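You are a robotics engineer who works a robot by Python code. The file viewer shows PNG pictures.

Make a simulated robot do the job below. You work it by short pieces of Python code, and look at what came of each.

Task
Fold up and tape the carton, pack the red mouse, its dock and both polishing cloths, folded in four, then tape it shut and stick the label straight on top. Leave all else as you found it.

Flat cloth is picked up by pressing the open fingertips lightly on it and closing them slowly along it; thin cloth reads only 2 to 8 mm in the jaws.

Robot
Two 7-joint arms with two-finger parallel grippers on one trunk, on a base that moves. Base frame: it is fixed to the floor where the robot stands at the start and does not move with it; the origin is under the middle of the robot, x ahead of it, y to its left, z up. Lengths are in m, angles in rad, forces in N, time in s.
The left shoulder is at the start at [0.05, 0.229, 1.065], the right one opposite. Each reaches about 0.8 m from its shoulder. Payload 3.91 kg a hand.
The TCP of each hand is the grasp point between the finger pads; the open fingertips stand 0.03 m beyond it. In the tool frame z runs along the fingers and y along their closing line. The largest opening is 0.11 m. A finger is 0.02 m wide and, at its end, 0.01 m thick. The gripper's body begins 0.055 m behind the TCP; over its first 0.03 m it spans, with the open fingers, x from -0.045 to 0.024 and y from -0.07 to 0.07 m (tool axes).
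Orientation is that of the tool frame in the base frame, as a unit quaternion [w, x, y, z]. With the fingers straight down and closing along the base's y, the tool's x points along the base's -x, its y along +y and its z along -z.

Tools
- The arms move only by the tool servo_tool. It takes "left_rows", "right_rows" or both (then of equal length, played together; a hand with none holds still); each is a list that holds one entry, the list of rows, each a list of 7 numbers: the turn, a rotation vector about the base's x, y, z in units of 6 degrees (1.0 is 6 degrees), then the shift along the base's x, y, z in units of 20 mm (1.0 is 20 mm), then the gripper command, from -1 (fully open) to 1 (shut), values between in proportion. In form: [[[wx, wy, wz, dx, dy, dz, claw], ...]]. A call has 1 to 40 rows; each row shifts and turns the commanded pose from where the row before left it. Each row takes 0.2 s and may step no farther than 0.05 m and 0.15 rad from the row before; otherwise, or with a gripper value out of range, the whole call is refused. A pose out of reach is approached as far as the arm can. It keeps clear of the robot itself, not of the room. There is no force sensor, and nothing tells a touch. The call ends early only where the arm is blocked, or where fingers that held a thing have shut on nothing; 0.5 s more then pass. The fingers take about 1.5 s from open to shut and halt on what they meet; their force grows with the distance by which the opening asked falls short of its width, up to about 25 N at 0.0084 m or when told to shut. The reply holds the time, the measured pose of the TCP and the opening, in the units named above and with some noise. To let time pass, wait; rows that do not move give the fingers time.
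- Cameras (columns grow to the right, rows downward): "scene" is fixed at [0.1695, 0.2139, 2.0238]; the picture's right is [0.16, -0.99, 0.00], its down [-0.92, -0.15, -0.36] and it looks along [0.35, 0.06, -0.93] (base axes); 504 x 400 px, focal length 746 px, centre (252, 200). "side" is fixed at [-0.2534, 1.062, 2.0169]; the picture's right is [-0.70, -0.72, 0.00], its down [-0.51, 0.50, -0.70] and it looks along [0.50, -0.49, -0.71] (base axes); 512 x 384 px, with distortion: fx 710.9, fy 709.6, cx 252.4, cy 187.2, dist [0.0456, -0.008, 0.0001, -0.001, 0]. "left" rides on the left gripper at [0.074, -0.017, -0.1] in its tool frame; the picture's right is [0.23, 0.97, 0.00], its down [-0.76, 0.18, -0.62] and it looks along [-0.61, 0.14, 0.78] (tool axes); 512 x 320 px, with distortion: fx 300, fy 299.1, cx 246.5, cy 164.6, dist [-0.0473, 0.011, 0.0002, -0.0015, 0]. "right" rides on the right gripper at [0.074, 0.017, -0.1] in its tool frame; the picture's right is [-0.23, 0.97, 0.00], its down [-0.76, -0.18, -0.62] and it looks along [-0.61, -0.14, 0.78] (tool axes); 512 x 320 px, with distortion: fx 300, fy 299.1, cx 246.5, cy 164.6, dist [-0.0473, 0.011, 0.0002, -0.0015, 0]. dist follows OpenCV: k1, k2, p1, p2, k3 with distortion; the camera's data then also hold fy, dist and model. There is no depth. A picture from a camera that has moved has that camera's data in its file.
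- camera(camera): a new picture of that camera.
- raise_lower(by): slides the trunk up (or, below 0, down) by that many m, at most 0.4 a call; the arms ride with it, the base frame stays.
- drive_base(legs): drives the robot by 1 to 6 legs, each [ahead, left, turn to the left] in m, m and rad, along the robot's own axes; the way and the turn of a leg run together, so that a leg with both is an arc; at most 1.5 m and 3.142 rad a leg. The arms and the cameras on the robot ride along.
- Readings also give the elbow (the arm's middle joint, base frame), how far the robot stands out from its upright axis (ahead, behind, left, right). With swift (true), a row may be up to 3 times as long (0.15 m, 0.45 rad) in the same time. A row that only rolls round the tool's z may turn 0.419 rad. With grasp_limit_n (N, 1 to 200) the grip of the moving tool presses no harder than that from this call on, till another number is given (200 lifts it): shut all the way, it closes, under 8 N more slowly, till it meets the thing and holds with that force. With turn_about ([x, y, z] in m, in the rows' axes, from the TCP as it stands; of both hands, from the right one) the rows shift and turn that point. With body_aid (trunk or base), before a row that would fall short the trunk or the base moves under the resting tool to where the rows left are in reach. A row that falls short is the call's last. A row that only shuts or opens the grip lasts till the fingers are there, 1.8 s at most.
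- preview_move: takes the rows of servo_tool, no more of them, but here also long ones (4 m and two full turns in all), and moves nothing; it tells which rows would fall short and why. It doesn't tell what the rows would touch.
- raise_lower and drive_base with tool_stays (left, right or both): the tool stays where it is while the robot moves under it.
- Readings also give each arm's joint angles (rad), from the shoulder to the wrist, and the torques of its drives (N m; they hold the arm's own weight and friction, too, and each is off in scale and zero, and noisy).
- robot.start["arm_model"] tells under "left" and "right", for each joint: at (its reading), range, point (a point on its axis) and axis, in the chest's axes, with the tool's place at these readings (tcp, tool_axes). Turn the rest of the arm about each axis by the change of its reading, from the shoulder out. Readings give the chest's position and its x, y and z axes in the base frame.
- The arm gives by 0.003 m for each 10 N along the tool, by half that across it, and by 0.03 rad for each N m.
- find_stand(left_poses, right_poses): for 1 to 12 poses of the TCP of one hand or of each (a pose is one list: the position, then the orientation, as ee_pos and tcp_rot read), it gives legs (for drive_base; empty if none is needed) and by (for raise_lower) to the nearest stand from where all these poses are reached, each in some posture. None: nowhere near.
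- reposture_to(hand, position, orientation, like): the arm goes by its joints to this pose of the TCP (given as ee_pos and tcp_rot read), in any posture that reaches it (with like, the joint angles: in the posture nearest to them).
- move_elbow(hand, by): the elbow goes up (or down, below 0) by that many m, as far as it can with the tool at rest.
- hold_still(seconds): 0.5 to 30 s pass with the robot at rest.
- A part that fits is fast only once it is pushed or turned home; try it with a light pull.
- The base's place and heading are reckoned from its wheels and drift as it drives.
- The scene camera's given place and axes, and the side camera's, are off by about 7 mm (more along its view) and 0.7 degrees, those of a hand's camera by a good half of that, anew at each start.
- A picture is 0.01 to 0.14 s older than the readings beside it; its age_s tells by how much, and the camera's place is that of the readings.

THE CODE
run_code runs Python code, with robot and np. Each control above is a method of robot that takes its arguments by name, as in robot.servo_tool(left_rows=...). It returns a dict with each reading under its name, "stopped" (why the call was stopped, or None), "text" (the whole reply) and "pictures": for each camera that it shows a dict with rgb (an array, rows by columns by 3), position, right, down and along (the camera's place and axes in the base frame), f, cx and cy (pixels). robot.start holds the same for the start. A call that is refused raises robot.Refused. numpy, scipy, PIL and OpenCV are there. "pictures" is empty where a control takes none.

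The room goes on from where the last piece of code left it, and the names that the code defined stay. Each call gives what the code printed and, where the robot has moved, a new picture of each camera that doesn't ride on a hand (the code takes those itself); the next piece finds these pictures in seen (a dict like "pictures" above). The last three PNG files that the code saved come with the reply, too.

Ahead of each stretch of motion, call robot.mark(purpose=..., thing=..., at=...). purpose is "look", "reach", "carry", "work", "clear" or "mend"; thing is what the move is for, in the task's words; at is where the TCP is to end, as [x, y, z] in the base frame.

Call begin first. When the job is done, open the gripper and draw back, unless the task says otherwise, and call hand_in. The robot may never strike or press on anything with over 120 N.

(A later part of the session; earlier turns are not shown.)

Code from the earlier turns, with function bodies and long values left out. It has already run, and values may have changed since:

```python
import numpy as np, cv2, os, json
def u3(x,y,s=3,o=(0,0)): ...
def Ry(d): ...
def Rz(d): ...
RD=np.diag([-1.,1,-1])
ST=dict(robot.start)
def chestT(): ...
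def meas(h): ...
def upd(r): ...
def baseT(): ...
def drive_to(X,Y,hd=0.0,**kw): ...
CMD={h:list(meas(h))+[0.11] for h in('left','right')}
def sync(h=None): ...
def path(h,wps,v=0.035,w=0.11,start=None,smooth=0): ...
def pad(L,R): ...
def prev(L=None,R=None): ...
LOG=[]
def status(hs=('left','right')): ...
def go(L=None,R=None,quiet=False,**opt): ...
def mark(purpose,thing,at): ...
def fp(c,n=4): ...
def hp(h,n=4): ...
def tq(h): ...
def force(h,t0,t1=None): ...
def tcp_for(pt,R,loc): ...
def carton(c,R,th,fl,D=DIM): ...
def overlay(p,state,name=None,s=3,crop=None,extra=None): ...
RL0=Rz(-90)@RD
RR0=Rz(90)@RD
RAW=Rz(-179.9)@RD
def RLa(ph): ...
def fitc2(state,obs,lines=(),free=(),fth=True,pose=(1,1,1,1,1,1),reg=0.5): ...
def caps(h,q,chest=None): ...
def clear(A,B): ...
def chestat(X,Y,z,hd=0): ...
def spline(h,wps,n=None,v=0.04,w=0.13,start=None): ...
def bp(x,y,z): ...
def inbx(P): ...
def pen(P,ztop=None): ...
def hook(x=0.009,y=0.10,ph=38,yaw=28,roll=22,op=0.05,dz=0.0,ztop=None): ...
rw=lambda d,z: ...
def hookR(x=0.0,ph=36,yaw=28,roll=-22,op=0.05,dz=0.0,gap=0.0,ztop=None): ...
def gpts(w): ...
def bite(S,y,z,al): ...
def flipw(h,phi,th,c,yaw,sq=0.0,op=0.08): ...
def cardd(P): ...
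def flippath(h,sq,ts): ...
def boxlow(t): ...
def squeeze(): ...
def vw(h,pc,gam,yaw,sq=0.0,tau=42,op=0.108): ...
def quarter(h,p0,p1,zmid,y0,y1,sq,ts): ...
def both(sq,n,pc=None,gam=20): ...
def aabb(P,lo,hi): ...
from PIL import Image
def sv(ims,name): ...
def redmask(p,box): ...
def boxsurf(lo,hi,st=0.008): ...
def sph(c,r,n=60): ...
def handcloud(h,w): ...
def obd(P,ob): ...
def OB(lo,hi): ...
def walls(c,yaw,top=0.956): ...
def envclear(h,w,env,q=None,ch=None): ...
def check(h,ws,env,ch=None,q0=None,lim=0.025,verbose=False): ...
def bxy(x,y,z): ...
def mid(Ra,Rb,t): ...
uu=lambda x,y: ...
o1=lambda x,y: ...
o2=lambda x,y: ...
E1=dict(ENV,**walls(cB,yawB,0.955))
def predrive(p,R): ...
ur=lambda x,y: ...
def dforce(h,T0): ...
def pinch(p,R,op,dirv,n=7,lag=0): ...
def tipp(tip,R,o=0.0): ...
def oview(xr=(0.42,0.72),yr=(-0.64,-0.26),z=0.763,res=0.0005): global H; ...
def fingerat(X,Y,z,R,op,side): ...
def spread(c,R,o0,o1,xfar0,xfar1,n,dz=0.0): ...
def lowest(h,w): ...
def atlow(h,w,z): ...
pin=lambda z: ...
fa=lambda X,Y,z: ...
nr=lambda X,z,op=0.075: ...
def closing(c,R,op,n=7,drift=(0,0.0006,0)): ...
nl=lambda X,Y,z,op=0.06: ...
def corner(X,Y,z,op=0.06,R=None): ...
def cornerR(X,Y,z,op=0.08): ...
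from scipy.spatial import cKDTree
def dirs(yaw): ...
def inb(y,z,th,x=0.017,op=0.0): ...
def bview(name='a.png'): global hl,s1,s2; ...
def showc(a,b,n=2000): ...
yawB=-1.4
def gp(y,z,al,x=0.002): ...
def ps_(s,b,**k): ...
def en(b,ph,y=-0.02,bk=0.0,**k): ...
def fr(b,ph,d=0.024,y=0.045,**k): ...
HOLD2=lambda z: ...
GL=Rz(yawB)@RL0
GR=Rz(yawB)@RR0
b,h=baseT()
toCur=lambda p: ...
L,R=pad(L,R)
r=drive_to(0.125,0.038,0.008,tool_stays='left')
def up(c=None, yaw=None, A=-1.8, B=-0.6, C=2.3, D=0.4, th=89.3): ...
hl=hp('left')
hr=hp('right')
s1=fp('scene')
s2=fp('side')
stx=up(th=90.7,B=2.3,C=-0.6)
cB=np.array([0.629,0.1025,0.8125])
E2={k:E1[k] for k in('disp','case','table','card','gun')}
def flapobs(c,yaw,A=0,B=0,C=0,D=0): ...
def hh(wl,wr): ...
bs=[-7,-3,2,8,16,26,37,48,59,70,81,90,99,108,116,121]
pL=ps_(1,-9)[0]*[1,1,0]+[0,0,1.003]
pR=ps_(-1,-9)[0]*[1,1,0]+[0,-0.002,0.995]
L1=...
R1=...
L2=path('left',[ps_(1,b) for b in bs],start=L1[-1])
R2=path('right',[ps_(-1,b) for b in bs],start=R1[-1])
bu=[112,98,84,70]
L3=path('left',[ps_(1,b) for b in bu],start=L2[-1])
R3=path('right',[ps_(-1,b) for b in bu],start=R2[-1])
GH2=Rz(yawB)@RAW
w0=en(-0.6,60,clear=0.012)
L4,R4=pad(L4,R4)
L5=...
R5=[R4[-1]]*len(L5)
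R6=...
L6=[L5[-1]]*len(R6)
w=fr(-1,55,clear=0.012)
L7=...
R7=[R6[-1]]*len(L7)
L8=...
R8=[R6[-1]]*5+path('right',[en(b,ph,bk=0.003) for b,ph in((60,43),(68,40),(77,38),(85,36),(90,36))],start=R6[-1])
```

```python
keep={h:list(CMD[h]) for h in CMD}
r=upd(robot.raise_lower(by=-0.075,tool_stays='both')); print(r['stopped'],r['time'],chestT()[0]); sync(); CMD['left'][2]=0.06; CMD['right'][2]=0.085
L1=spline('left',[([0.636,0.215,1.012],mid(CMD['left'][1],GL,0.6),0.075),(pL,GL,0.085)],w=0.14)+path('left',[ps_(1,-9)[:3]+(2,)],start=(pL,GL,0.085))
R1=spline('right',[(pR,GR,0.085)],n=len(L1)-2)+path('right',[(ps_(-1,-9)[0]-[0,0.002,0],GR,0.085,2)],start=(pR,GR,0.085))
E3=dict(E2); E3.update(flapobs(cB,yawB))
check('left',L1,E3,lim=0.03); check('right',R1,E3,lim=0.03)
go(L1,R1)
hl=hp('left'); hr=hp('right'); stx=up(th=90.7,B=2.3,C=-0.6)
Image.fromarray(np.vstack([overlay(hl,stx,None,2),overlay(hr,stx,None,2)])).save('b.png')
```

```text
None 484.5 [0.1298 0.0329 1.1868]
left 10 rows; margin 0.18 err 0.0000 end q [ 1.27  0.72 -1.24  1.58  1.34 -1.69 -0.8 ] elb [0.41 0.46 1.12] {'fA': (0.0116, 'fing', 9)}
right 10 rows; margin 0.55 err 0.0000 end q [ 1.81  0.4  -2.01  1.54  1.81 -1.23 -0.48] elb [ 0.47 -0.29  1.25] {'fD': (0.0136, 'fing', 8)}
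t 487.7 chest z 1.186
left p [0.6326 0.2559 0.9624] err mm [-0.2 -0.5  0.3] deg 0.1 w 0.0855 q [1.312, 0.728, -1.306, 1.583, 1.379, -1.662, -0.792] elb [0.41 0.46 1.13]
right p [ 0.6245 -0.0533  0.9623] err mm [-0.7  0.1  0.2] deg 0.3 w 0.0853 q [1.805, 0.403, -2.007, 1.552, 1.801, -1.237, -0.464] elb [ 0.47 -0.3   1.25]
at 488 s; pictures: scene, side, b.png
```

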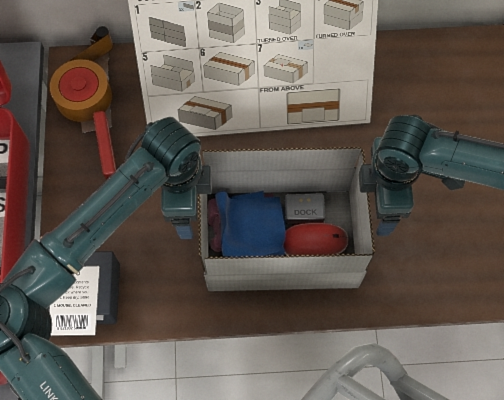

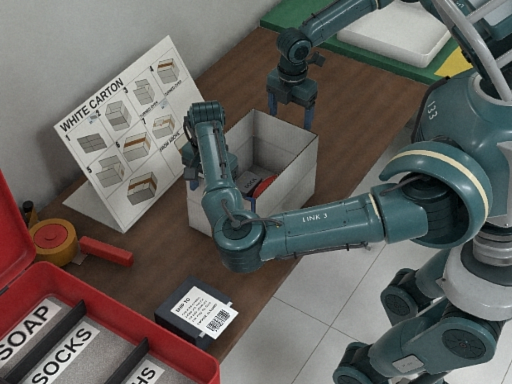

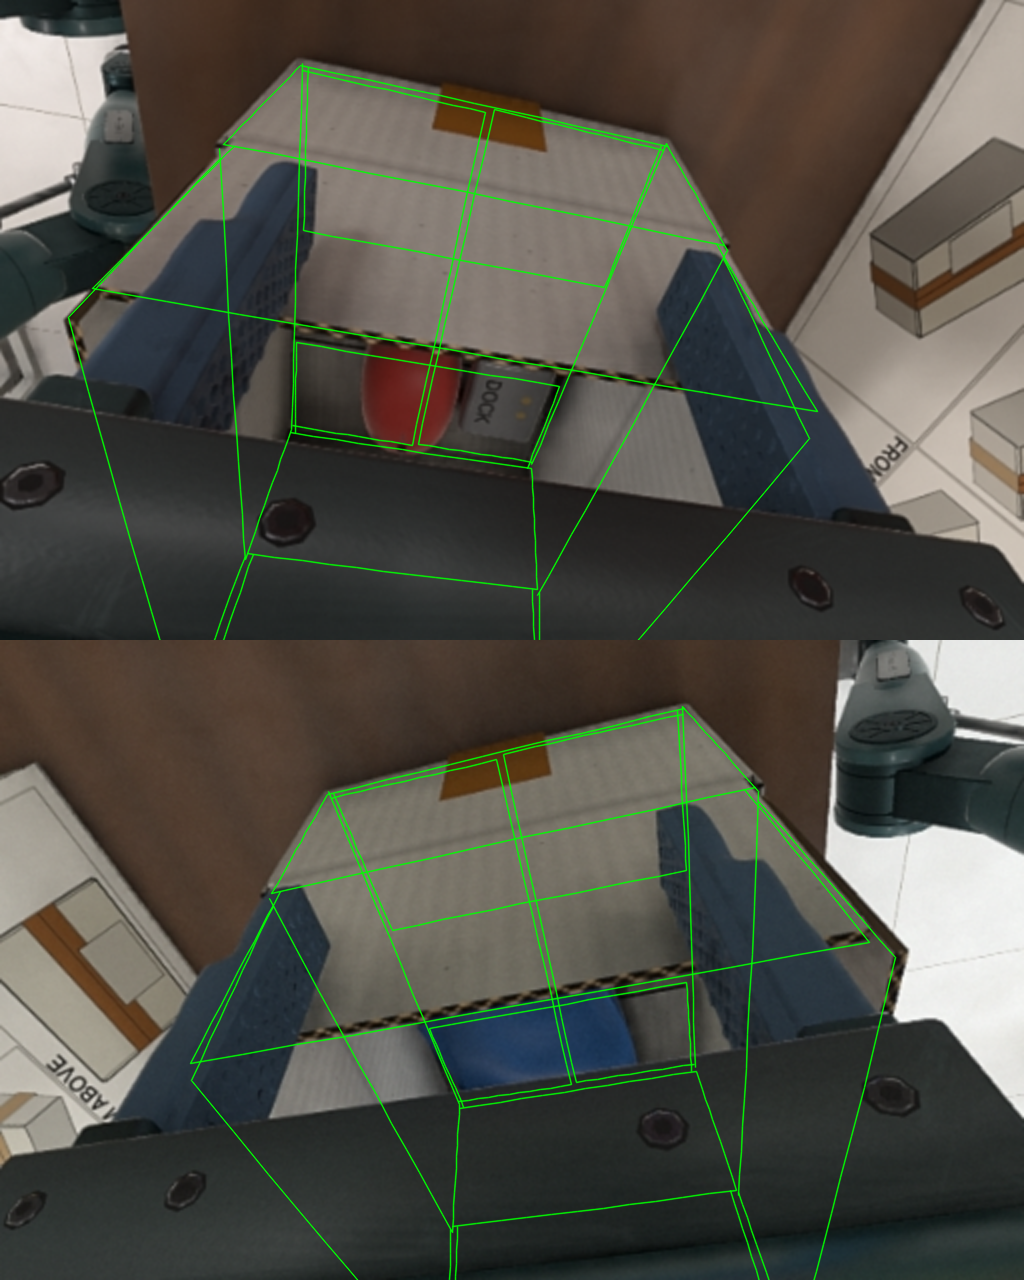

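```python
T0={h:tq(h) for h in('left','right')}
L2=path('left',[ps_(1,b) for b in bs]); R2=path('right',[ps_(-1,b) for b in bs])
mark('work','carton short flaps',L2[-1][0])
go(L2[:6],R2[:6]); print([np.round(force(h,T0[h]),1) for h in T0])
err=max(np.linalg.norm(meas(h)[0]-CMD[h][0]) for h in T0)
s1=fp('scene'); hl=hp('left'); hr=hp('right'); stx=up(th=90.7,A=26,D=26,B=2.3,C=-0.6)
overlay(s1,stx,'a.png',4,(185,110,395,310)); Image.fromarray(np.vstack([overlay(hl,stx,None,2),overlay(hr,stx,None,2)])).save('b.png')
```

```text
STOPPED stopped in row 6 (right hand): the arm was blocked; the commanded pose is now the measured one
t 489.5 chest z 1.185
left p [0.6352 0.2442 0.9607] err mm [ 3.5 30.8  3.9] deg 4.2 w 0.0853 q [1.33, 0.665, -1.332, 1.566, 1.332, -1.712, -0.745] elb [0.42 0.44 1.13]
right p [ 0.6296 -0.0378  0.9601] err mm [  3.3 -29.4   3.3] deg 3.7 w 0.0853 q [1.799, 0.312, -2.012, 1.478, 1.805, -1.29, -0.45] elb [ 0.48 -0.27  1.25]
[array([-0.1,  4.4, -0.4]), array([-0.6, -4.9,  1.1])]
at 490 s; pictures: scene, side, a.png, b.png
```

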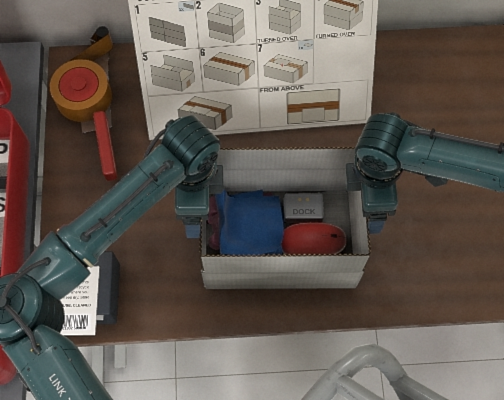

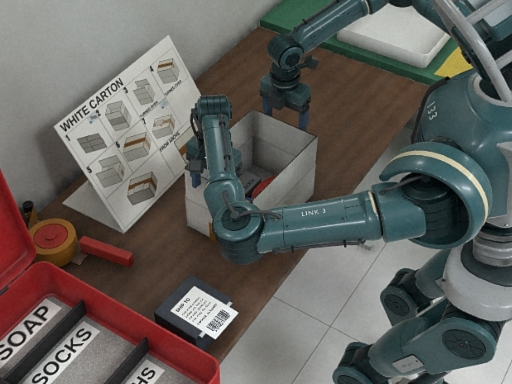

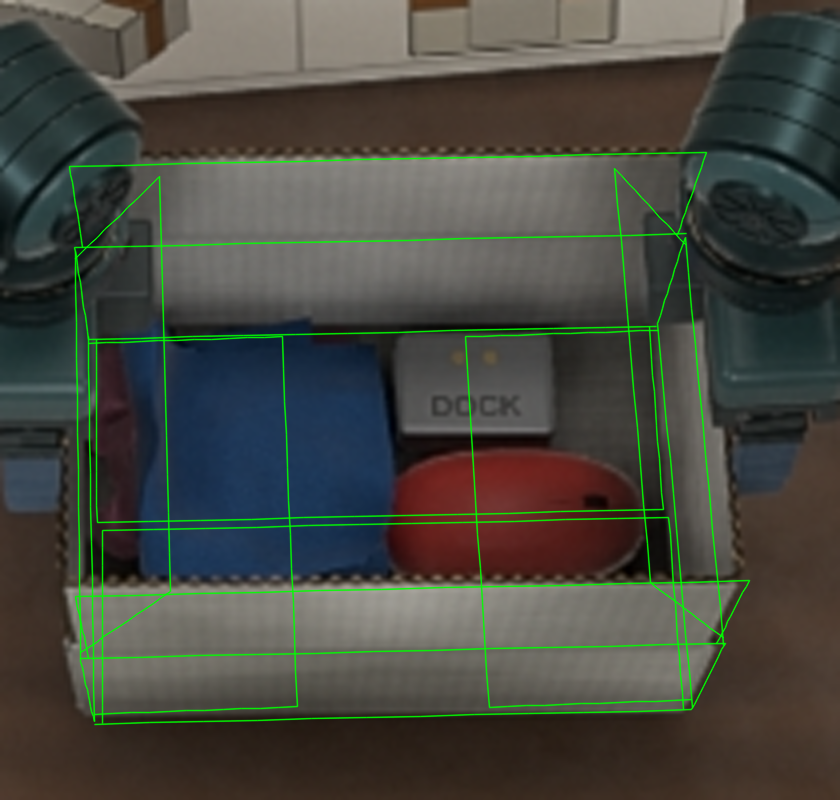

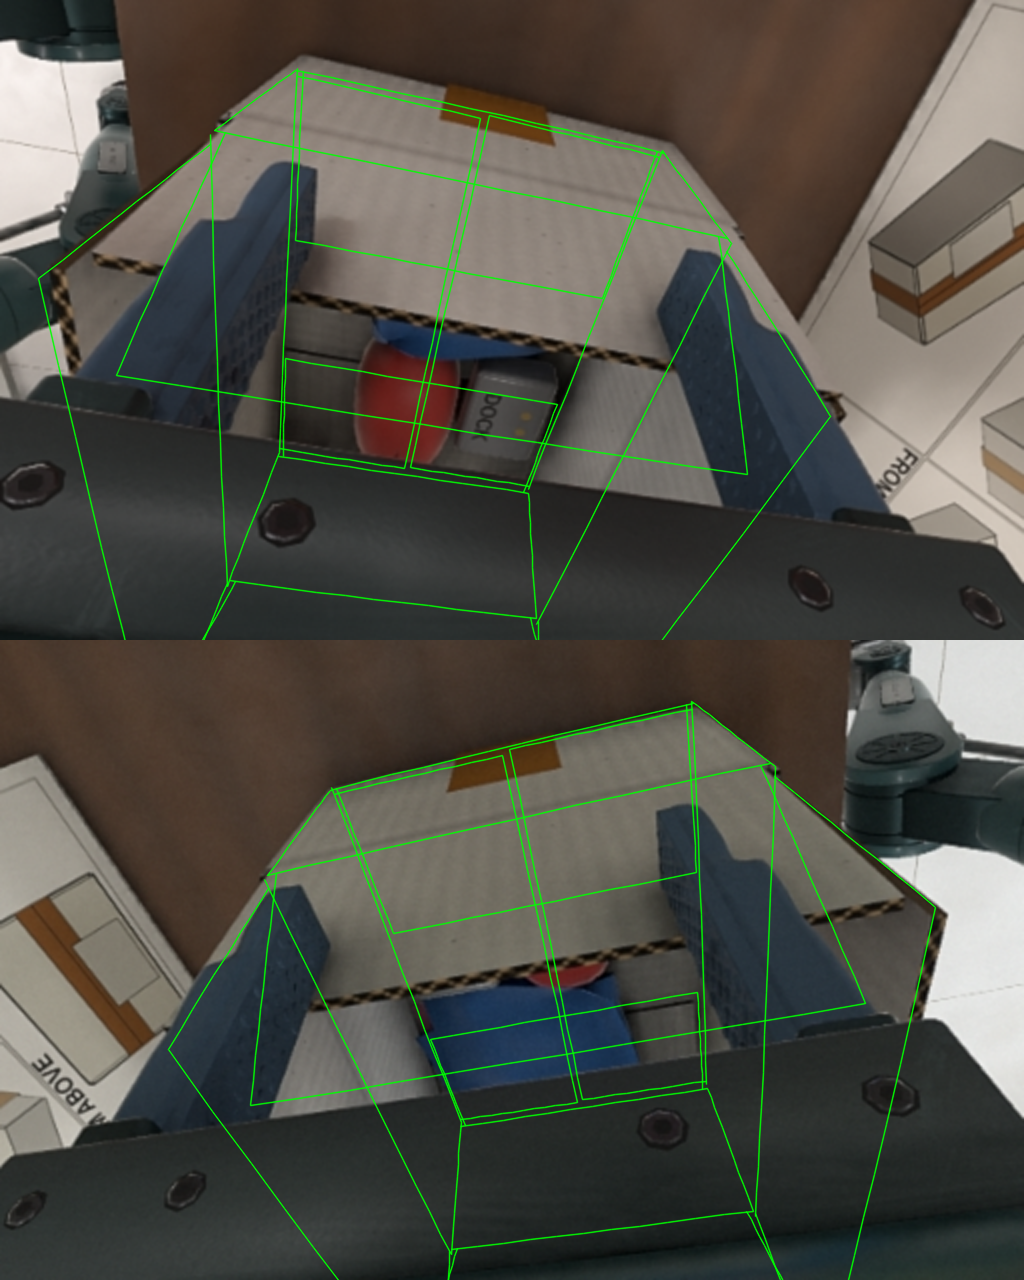

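```python
print(LOG[-1]['text'][:600])
sync(); CMD['left'][2]=0.085; CMD['right'][2]=0.085
pl_,pr_=CMD['left'][0].copy(),CMD['right'][0].copy()
L=path('left',[(pl_+[0,0.011,0.003],GL,None,2),(pl_+[0.003,0.012,0.045],GL,0.06,2)]); R=path('right',[(pr_+[0,-0.011,0.003],GR,None,2),(pr_+[-0.003,-0.012,0.045],GR,0.06,2)])
mark('mend','carton flaps',L[-1][0]); go(L,R)
s1=fp('scene',6); hl=hp('left'); hr=hp('right'); s2=fp('side'); stx=up(th=90.7,B=2.3,C=-0.6)
sv([overlay(s1,None,None,4,(185,110,395,310)),overlay(s2,None,None,4,(170,70,370,270))],'a.png'); Image.fromarray(np.vstack([overlay(hl,None,None,2),overlay(hr,None,None,2)])).save('b.png')
```

```text
time: 489.5
left_ee_pos: [0.5689, 0.3734, 0.9607]
left_tcp_rot: [-0.029, 0.636, 0.771, 0.023]
left_grip_width: 0.0853
left_joint angles: [1.33, 0.665, -1.332, 1.566, 1.332, -1.712, -0.745]
left_joint torques: [14.85, -2.36, 8.21, 2.44, 0.63, 0.61, 0.07]
left_elbow: [0.32, 0.5219, 1.1282]
right_ee_pos: [0.6233, 0.0967, 0.9601]
right_tcp_rot: [0.02, 0.77, -0.637, 0.025]
right_grip_width: 0.0853
right_joint angles: [1.799, 0.312, -2.012, 1.478, 1.805, -1.29, -0.45]
right_joint torques: [13.36, -2.36, 8.51, -0.51, 0.44, 1.0, 0.09]
right_elbow: [0.5261, -0.161, 1.245]
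left joints allow a turn about
t 490.9 chest z 1.1867
left p [0.6379 0.2547 1.0063] err mm [-0.3 -1.5  0.6] deg 0.9 w 0.0603 q [1.374, 0.71, -1.251, 1.557, 1.429, -1.749, -0.798] elb [0.42 0.45 1.14]
right p [ 0.6255 -0.0498  1.006 ] err mm [-1.2 -0.1  0.9] deg 0.7 w 0.0596 q [1.868, 0.408, -1.96, 1.541, 1.869, -1.314, -0.49] elb [ 0.47 -0.3   1.26]
at 491 s; pictures: scene, side, a.png, b.png
```

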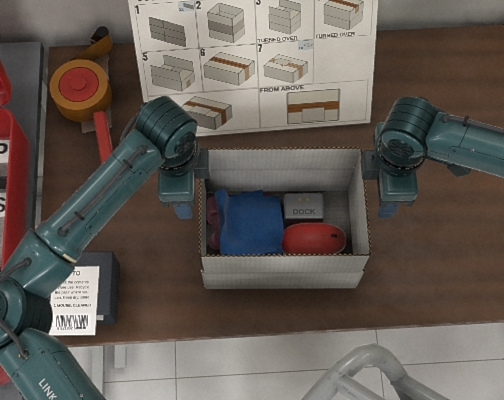

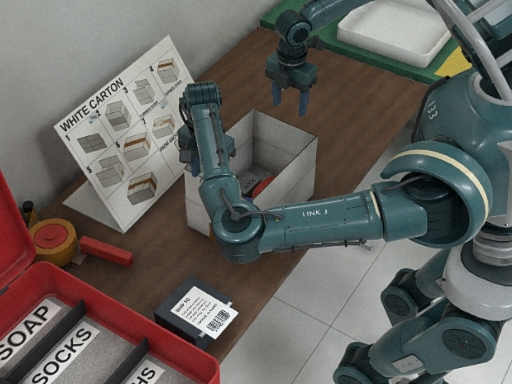

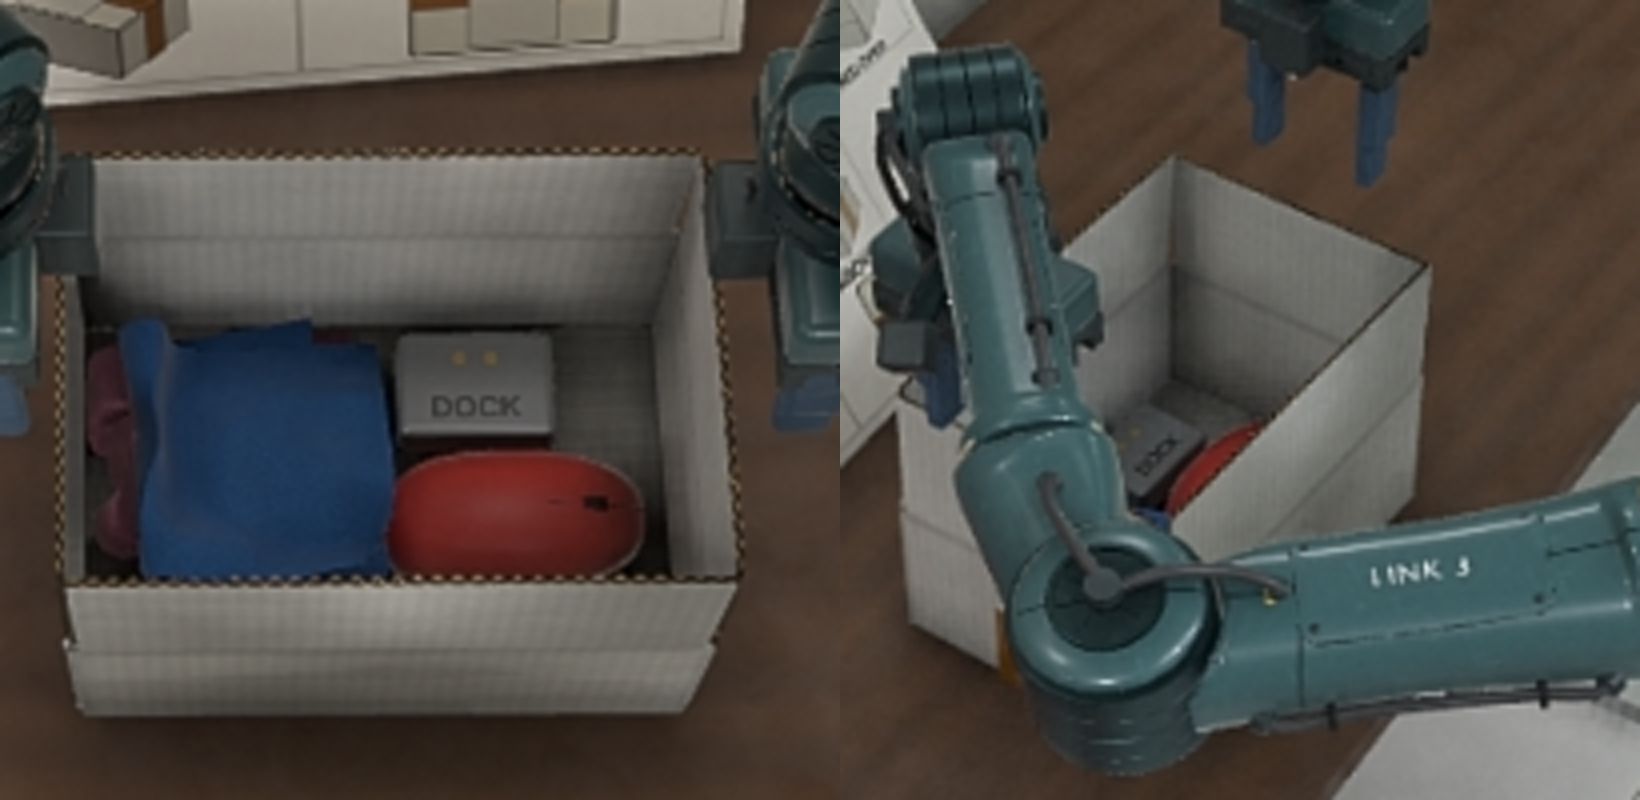

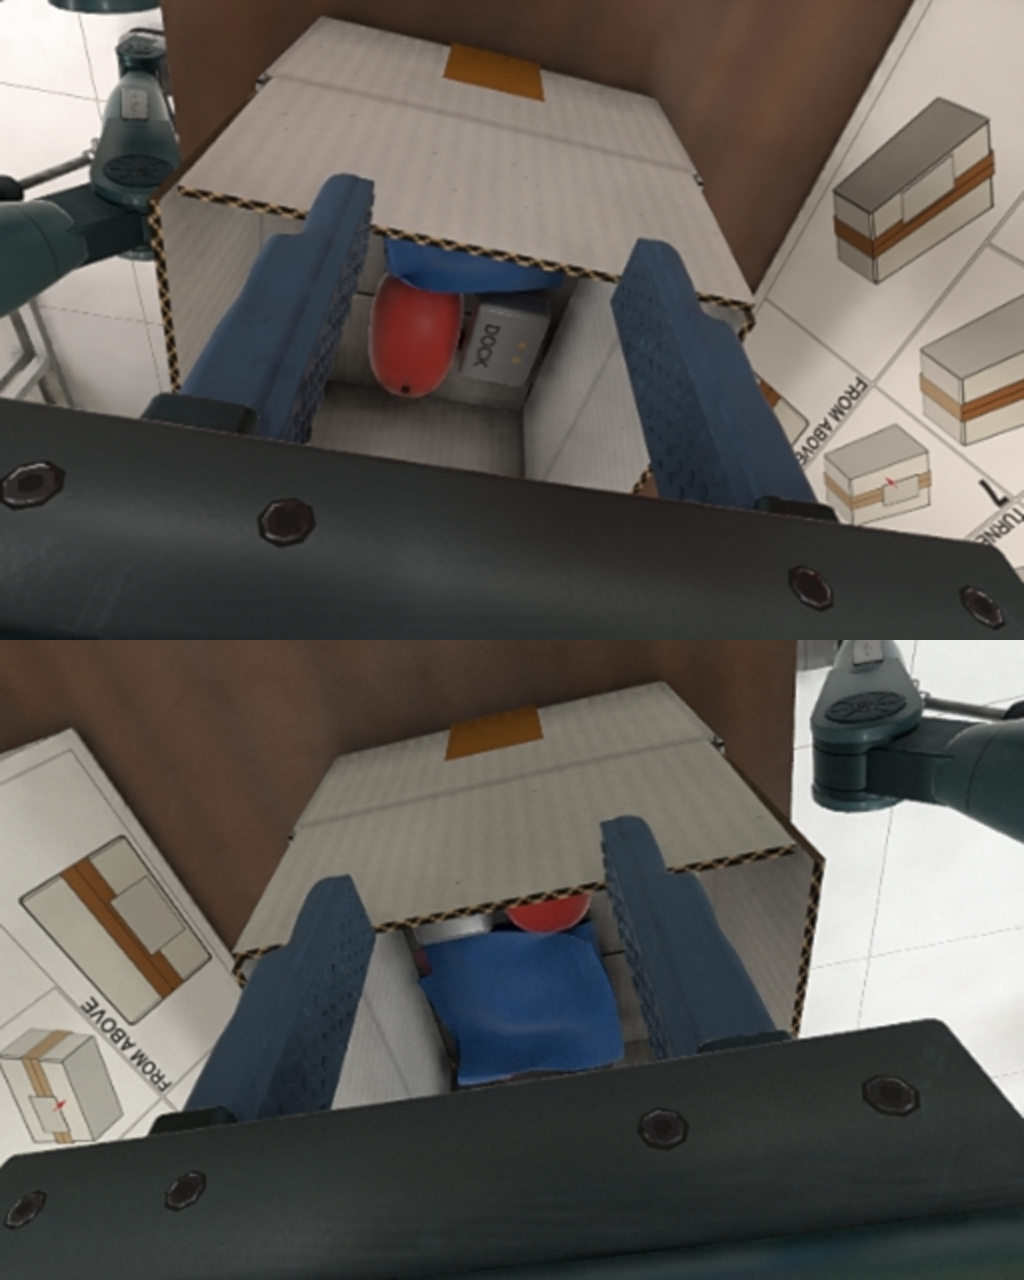

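```python
a_=lambda x,y:u3(x,y,4,(185,110)); b_=lambda x,y:u3(x-840,y,4,(170,70))
obs=[(s1,'C-Aw',a_(81,714)),(s1,'C-Dw',a_(684,712)),(s1,'C+At',a_(66,584)),(s1,'C+Dt',a_(741,579)),(s1,'B+Dt',a_(701,153)),
(hl,'C-Aw',uu(322,17)),(hl,'B-Aw',uu(657,97)),(hl,'A+Ct',uu(180,189)),(hl,'A+Bt',uu(753,303)),(hl,'C+At',uu(154,207)),(hl,'B+At',uu(750,312)),
(hr,'C-Dw',ur(664,683)),(hr,'B-Dw',ur(335,756)),(hr,'D+Ct',ur(793,849)),(hr,'D+Bt',ur(236,955)),(hr,'C+Dt',ur(821,860)),(hr,'B+Dt',ur(238,966))]
st=fitc2(up(th=90.7,B=2.3,C=-0.6),obs,free=('A+','B+','C+','D+'),pose=(1,1,1,0,0,1))
for nm,o in(('left',obs[5:11]),('right',obs[11:]),('scene',obs[:5])):
    print(nm,end=' '); fitc2(st,o,fth=False,pose=(1,1,1,0,0,1))
```

```text
c [0.6314 0.1052 0.811 ] rot [ 0.   0.  -2.3] th 91.1 {'A+': 0.8, 'B+': 3.0, 'C+': -1.1, 'D+': 0.2, 'A-': 90.0, 'B-': 90.0, 'C-': 90.0, 'D-': 90.0} res [1.1 0.9 0.9 1.1 0.4 3.7 3.7 1.5 2.4 4.9 3.6 3.8 2.2 1.3 1.5 3.5 3.1] lines []
left c [0.6331 0.1049 0.8096] rot [ 0.   0.  -1.4] th 91.1 {'A+': 0.8, 'B+': 3.0, 'C+': -1.1, 'D+': 0.2, 'A-': 90.0, 'B-': 90.0, 'C-': 90.0, 'D-': 90.0} res [4.7 2.8 1.3 1.1 3.3 0.6] lines []
right c [0.6324 0.104  0.8128] rot [ 0.  0. -3.] th 91.1 {'A+': 0.8, 'B+': 3.0, 'C+': -1.1, 'D+': 0.2, 'A-': 90.0, 'B-': 90.0, 'C-': 90.0, 'D-': 90.0} res [3.  2.4 1.6 0.6 1.5 1.3] lines []
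scene c [0.6302 0.1053 0.8167] rot [ 0.   0.  -2.4] th 91.1 {'A+': 0.8, 'B+': 3.0, 'C+': -1.1, 'D+': 0.2, 'A-': 90.0, 'B-': 90.0, 'C-': 90.0, 'D-': 90.0} res [0.9 0.7 0.8 0.6 0.5] lines []
at 491 s; pictures: none, as the robot has not moved
```

```python
cB=np.array([0.6316,0.105,0.812]); yawB=-2.3; GL=Rz(yawB)@RL0; GR=Rz(yawB)@RR0
def spread(s,a,r=0.068,y=0.012,op=0.02,n=1):
    t=np.radians(a); return (bp(s*(0.0892+r*np.sin(t)-op/2-0.01),s*y,0.8645+r*np.cos(t)+0.03),GL if s>0 else GR,op,n)
l0,r0=spread(1,-9),spread(-1,-7)
L1=spline('left',[(bp(0.03,0.09,1.008),GL,0.035),(l0[0]+[-0.002,0.008,0.03],GL,0.02),l0[:3]],v=0.03)
R1=spline('right',[(bp(-0.03,-0.09,1.008),GR,0.035),(r0[0]+[0.002,-0.008,0.03],GR,0.02),r0[:3]],n=len(L1))
L2=path('left',[spread(1,a) for a in(-3,3,10,17,23,23)],start=L1[-1]); R2=path('right',[spread(-1,a) for a in(1,6,11,16,20,20)],start=R1[-1])
L3=path('left',[spread(1,a) for a in(12,2,-5)],start=L2[-1]); R3=path('right',[spread(-1,a) for a in(11,2,-4)],start=R2[-1])
E3=dict(E2); E3.update(flapobs(cB,yawB,0.8,3,-1.1,0.2))
QL=check('left',L1,E3,lim=0.03); QR=check('right',R1,E3,lim=0.03)
QL+=check('left',L2+L3,E2,q0=QL[-1],lim=0.04); QR+=check('right',R2+R3,E2,q0=QR[-1],lim=0.04)
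print(min(clear(caps('left',a),caps('right',b)) for a,b in zip(QL,QR)),min(hh(a,b) for a,b in zip(L1+L2,R1+R2)))
prev(L1+L2+L3,R1+R2+R3)
```

```text
left 6 rows; margin 0.25 err 0.0000 end q [ 1.38  0.25 -1.34  1.13  1.32 -1.65 -0.77] elb [0.48 0.32 1.13] {'fA': (0.0282, 'fing', 0), 'fB': (0.0046, 'fing', 5)}
right 6 rows; margin 0.42 err 0.0000 end q [ 1.79  0.02 -1.95  1.44  1.85 -1.23 -0.18] elb [ 0.49 -0.18  1.25] {'fC': (0.0084, 'fing', 5), 'fD': (0.0279, 'fing', 0)}
left 9 rows; margin 0.36 err 0.0002 end q [ 1.38  0.24 -1.34  1.1   1.32 -1.65 -0.79] elb [0.48 0.32 1.13] {}
right 9 rows; margin 0.42 err 0.0002 end q [ 1.79  0.02 -1.95  1.45  1.85 -1.23 -0.17] elb [ 0.49 -0.18  1.25] {}
(np.float64(-0.033), 'body', 'body') 0.002
every row is in reach
at 491 s; pictures: scene, side
```

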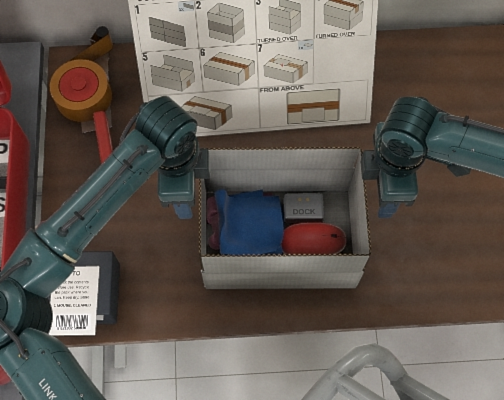

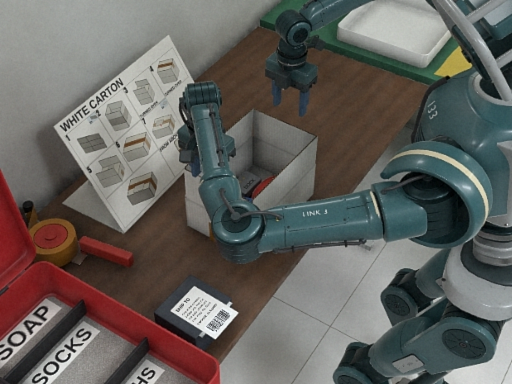

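```python
GRl=Rz(yawB)@Ry(-20)@RR0
def sprL(a,r=0.076,op=0.004):
    t=np.radians(a); return (bp(0.0892+r*np.sin(t)-op/2-0.0105,0.01,0.8645+r*np.cos(t)+0.03),GL,op,1)
def sprR(a,op=0.004,d=0.018):
    t=np.radians(a); e=bp(-(0.0892+0.0888*np.sin(t)),-0.01,0.8645+0.0888*np.cos(t))
    return (tcp_for(e,GRl,[0,op/2+0.0115,0.03-d]),GRl,op,1)
print(GRl[:,1],GRl[:,2])
l0,r0=sprL(-8),sprR(-3)
L1=spline('left',[(bp(0.045,0.09,1.008),GL,0.02),(l0[0]+[-0.002,0.008,0.028],GL,0.004),l0[:3]],v=0.028)
R1=spline('right',[(bp(-0.055,-0.09,1.008),mid(GR,GRl,0.6),0.02),(r0[0]+[-0.008,-0.008,0.028],GRl,0.004),r0[:3]],n=len(L1))
L2=path('left',[sprL(a) for a in(-3,3,10,16,22,22)],start=L1[-1]); R2=path('right',[sprR(a) for a in(1,6,12,17,21,21)],start=R1[-1])
L3=path('left',[sprL(a) for a in(12,3,-3)],start=L2[-1]); R3=path('right',[sprR(a) for a in(12,4,-1)],start=R2[-1])
QL=check('left',L1,E3,lim=0.03); QR=check('right',R1,E3,lim=0.03)
QL+=check('left',L2+L3,E2,q0=QL[-1],lim=0.04); QR+=check('right',R2+R3,E2,q0=QR[-1],lim=0.04)
print(min(clear(caps('left',a),caps('right',b)) for a,b in zip(QL,QR)),[hh(a,b) for a,b in zip(L1+L2+L3,R1+R2+R3)])
for w in R1+R2[:1]: print(np.round(inbx(w[0]),3),{k:round(float(v[0]),4) for k,v in envclear('right',w,E3).items() if v[0]<0.03})
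```

```text
[-0.9389  0.0377 -0.342 ] [ 0.3417 -0.0137 -0.9397]
left 7 rows; margin 0.25 err 0.0000 end q [ 1.4   0.22 -1.34  1.08  1.33 -1.66 -0.8 ] elb [0.48 0.32 1.14] {'fA': (0.0278, 'fing', 0), 'fB': (0.0054, 'fing', 6)}
right 7 rows; margin 0.38 err 0.0000 end q [ 1.91 -0.02 -2.03  1.72  1.49 -1.14  0.24] elb [ 0.48 -0.17  1.28] {'fC': (0.0062, 'fing', 6), 'fD': (0.0253, 'fing', 1)}
left 9 rows; margin 0.35 err 0.0002 end q [ 1.4   0.2  -1.34  1.04  1.33 -1.66 -0.82] elb [0.48 0.31 1.14] {}
right 9 rows; margin 0.36 err 0.0001 end q [ 1.92 -0.02 -2.03  1.73  1.49 -1.14  0.25] elb [ 0.48 -0.17  1.28] {}
(np.float64(0.012), 'body', 'body') [0.177, 0.141, 0.112, 0.072, 0.026, 0.031, 0.025, 0.038, 0.054, 0.072, 0.087, 0.101, 0.101, 0.075, 0.051, 0.035]
[-0.02  -0.135  1.007] {'fD': 0.0255}
[-0.039 -0.115  1.008] {'fD': 0.0253}
[-0.054 -0.092  1.008] {}
[-0.067 -0.065  1.007] {'fC': 0.0247}
[-0.079 -0.036  1.003] {'fC': 0.018}
[-0.084 -0.017  0.996] {'fC': 0.0123}
[-0.076 -0.01   0.969] {'fC': 0.0062}
[-0.082 -0.01   0.969] {'fC': 0.0002}
at 491 s; pictures: none, as the robot has not moved
```

```python
mark('mend','carton long flaps',L2[-1][0])
r=go(L1,R1); err=max(np.linalg.norm(meas(h)[0]-CMD[h][0]) for h in T0)
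T0={h:tq(h) for h in('left','right')}
if not r['stopped'] and err<0.002:
    go(L2,R2); print([np.round(force(h,T0[h]),1) for h in T0])
s1=fp('scene'); hl=hp('left'); hr=hp('right'); s2=fp('side'); stx=up(th=91,A=0.8,D=0.2,B=-22,C=-21)
sv([overlay(s1,stx,None,4,(185,100,395,310)),overlay(s2,stx,None,4,(170,70,370,280))],'a.png'); Image.fromarray(np.vstack([overlay(hl,stx,None,2),overlay(hr,stx,None,2)])).save('b.png')
```

```text
t 493.0 chest z 1.1862
left p [0.6976 0.111  0.9701] err mm [-0.4 -1.3  0.3] deg 0.7 w 0.0049 q [1.384, 0.222, -1.311, 1.086, 1.314, -1.669, -0.794] elb [0.48 0.32 1.13]
right p [0.5546 0.0985 0.9693] err mm [-0.7  0.4  0.2] deg 0.5 w 0.0043 q [1.908, -0.007, -2.019, 1.73, 1.484, -1.138, 0.241] elb [ 0.48 -0.17  1.28]
t 494.4 chest z 1.1851
left p [0.735  0.1102 0.9676] err mm [-2.1 -0.6  2.6] deg 0.7 w 0.004 q [1.422, 0.084, -1.309, 0.763, 1.3, -1.632, -0.97] elb [0.48 0.27 1.14]
right p [0.5193 0.0997 0.9661] err mm [0.4 0.2 2.8] deg 0.7 w 0.0034 q [1.936, -0.03, -2.019, 1.834, 1.463, -1.143, 0.372] elb [ 0.48 -0.16  1.29]
[array([-5.7,  2. ,  5.3]), array([3.1, 0.3, 5.3])]
at 494 s; pictures: scene, side, a.png, b.png
```

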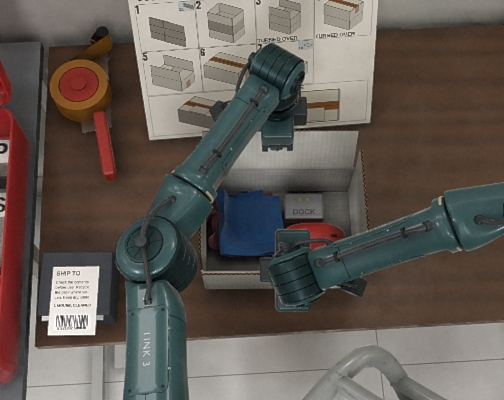

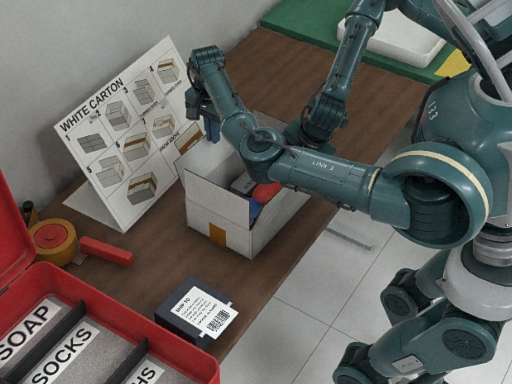

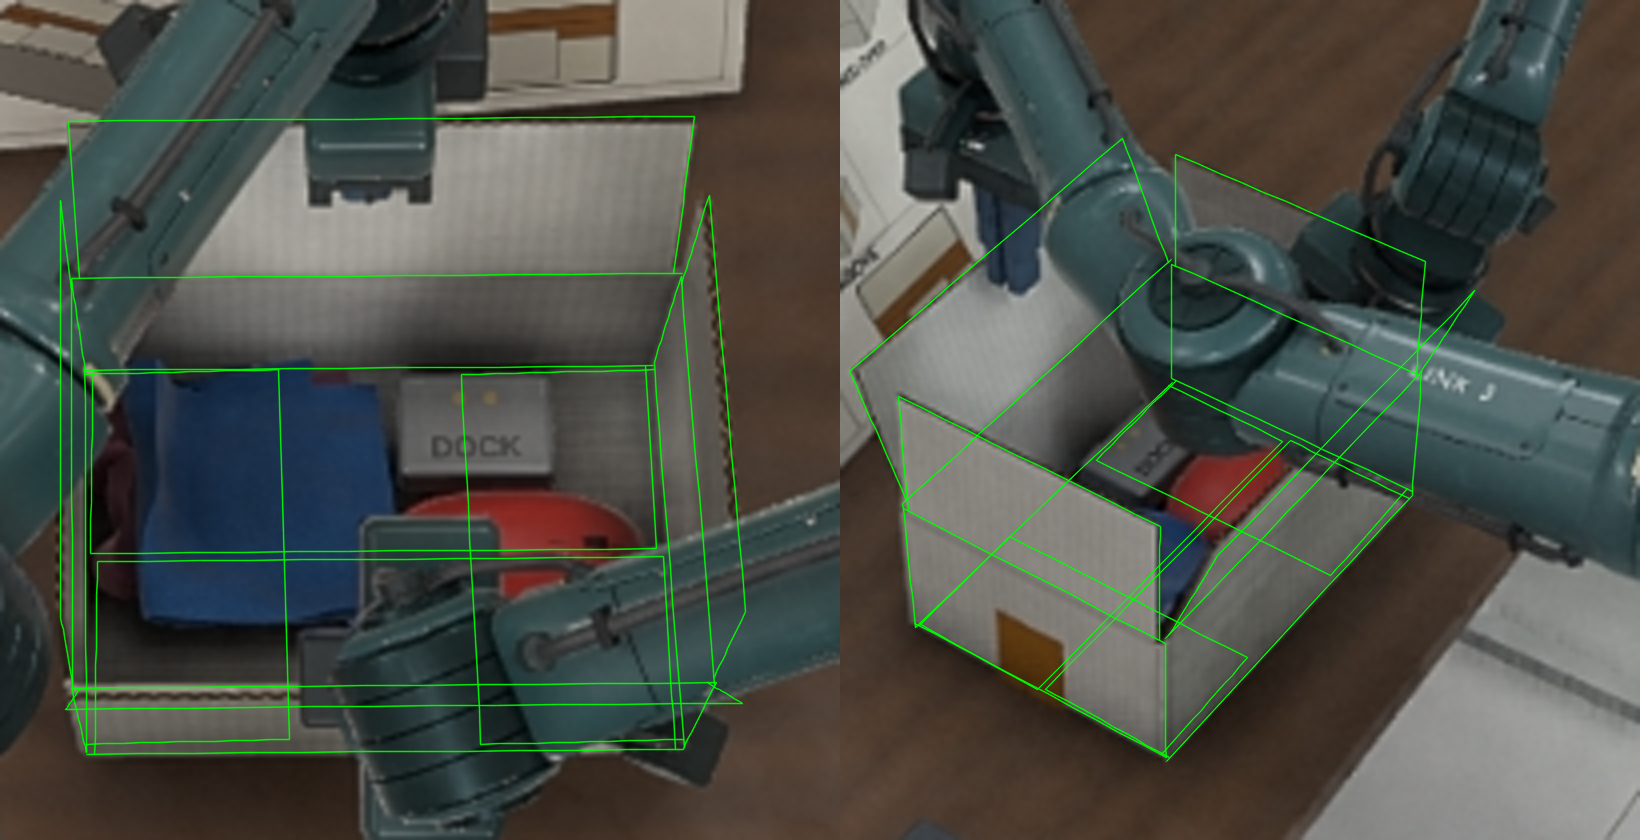

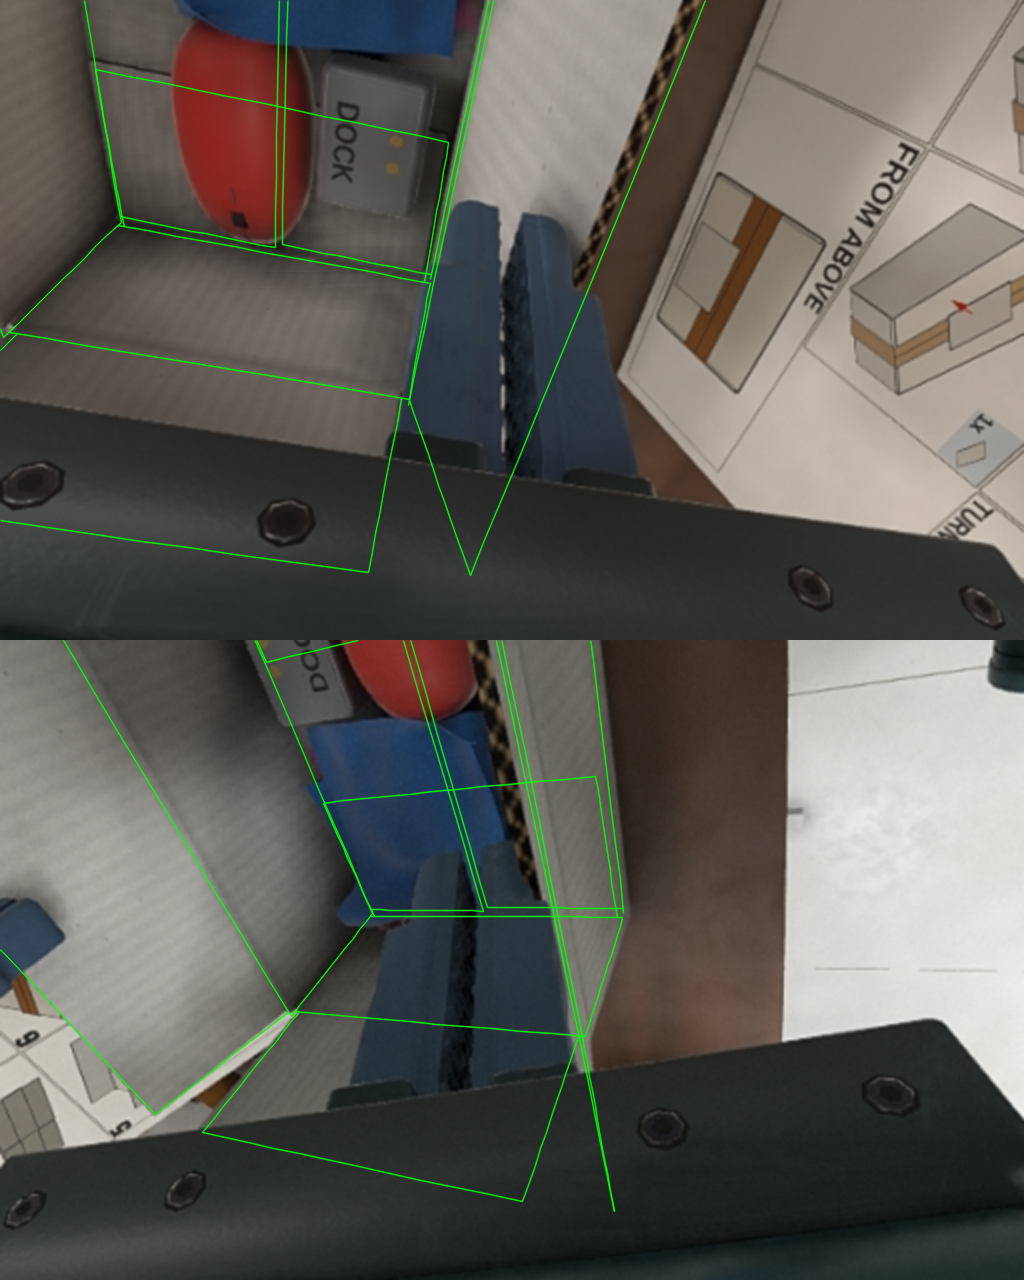

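```python
L3=path('left',[sprL(a) for a in(26,26,16,6,-2)]); R3=path('right',[sprR(a) for a in(23,23,14,5,-1)])
go(L3,R3)
s1=fp('scene'); hl=hp('left'); hr=hp('right'); s2=fp('side'); stx=up(th=91,A=0.8,D=0.2,B=-4,C=-4)
sv([overlay(s1,stx,None,4,(185,100,395,310)),overlay(s2,stx,None,4,(170,70,370,280))],'a.png'); Image.fromarray(np.vstack([overlay(hl,stx,None,2),overlay(hr,stx,None,2)])).save('b.png')
```

```text
t 495.9 chest z 1.187
left p [0.7055 0.1106 0.9711] err mm [-0.5 -1.4  0.6] deg 0.7 w 0.0049 q [1.398, 0.199, -1.323, 1.031, 1.321, -1.653, -0.822] elb [0.48 0.31 1.14]
right p [0.5514 0.0979 0.97  ] err mm [-0.8 -0.3  0.8] deg 0.6 w 0.0043 q [1.913, -0.007, -2.021, 1.74, 1.485, -1.136, 0.251] elb [ 0.48 -0.17  1.28]
at 496 s; pictures: scene, side, a.png, b.png
```

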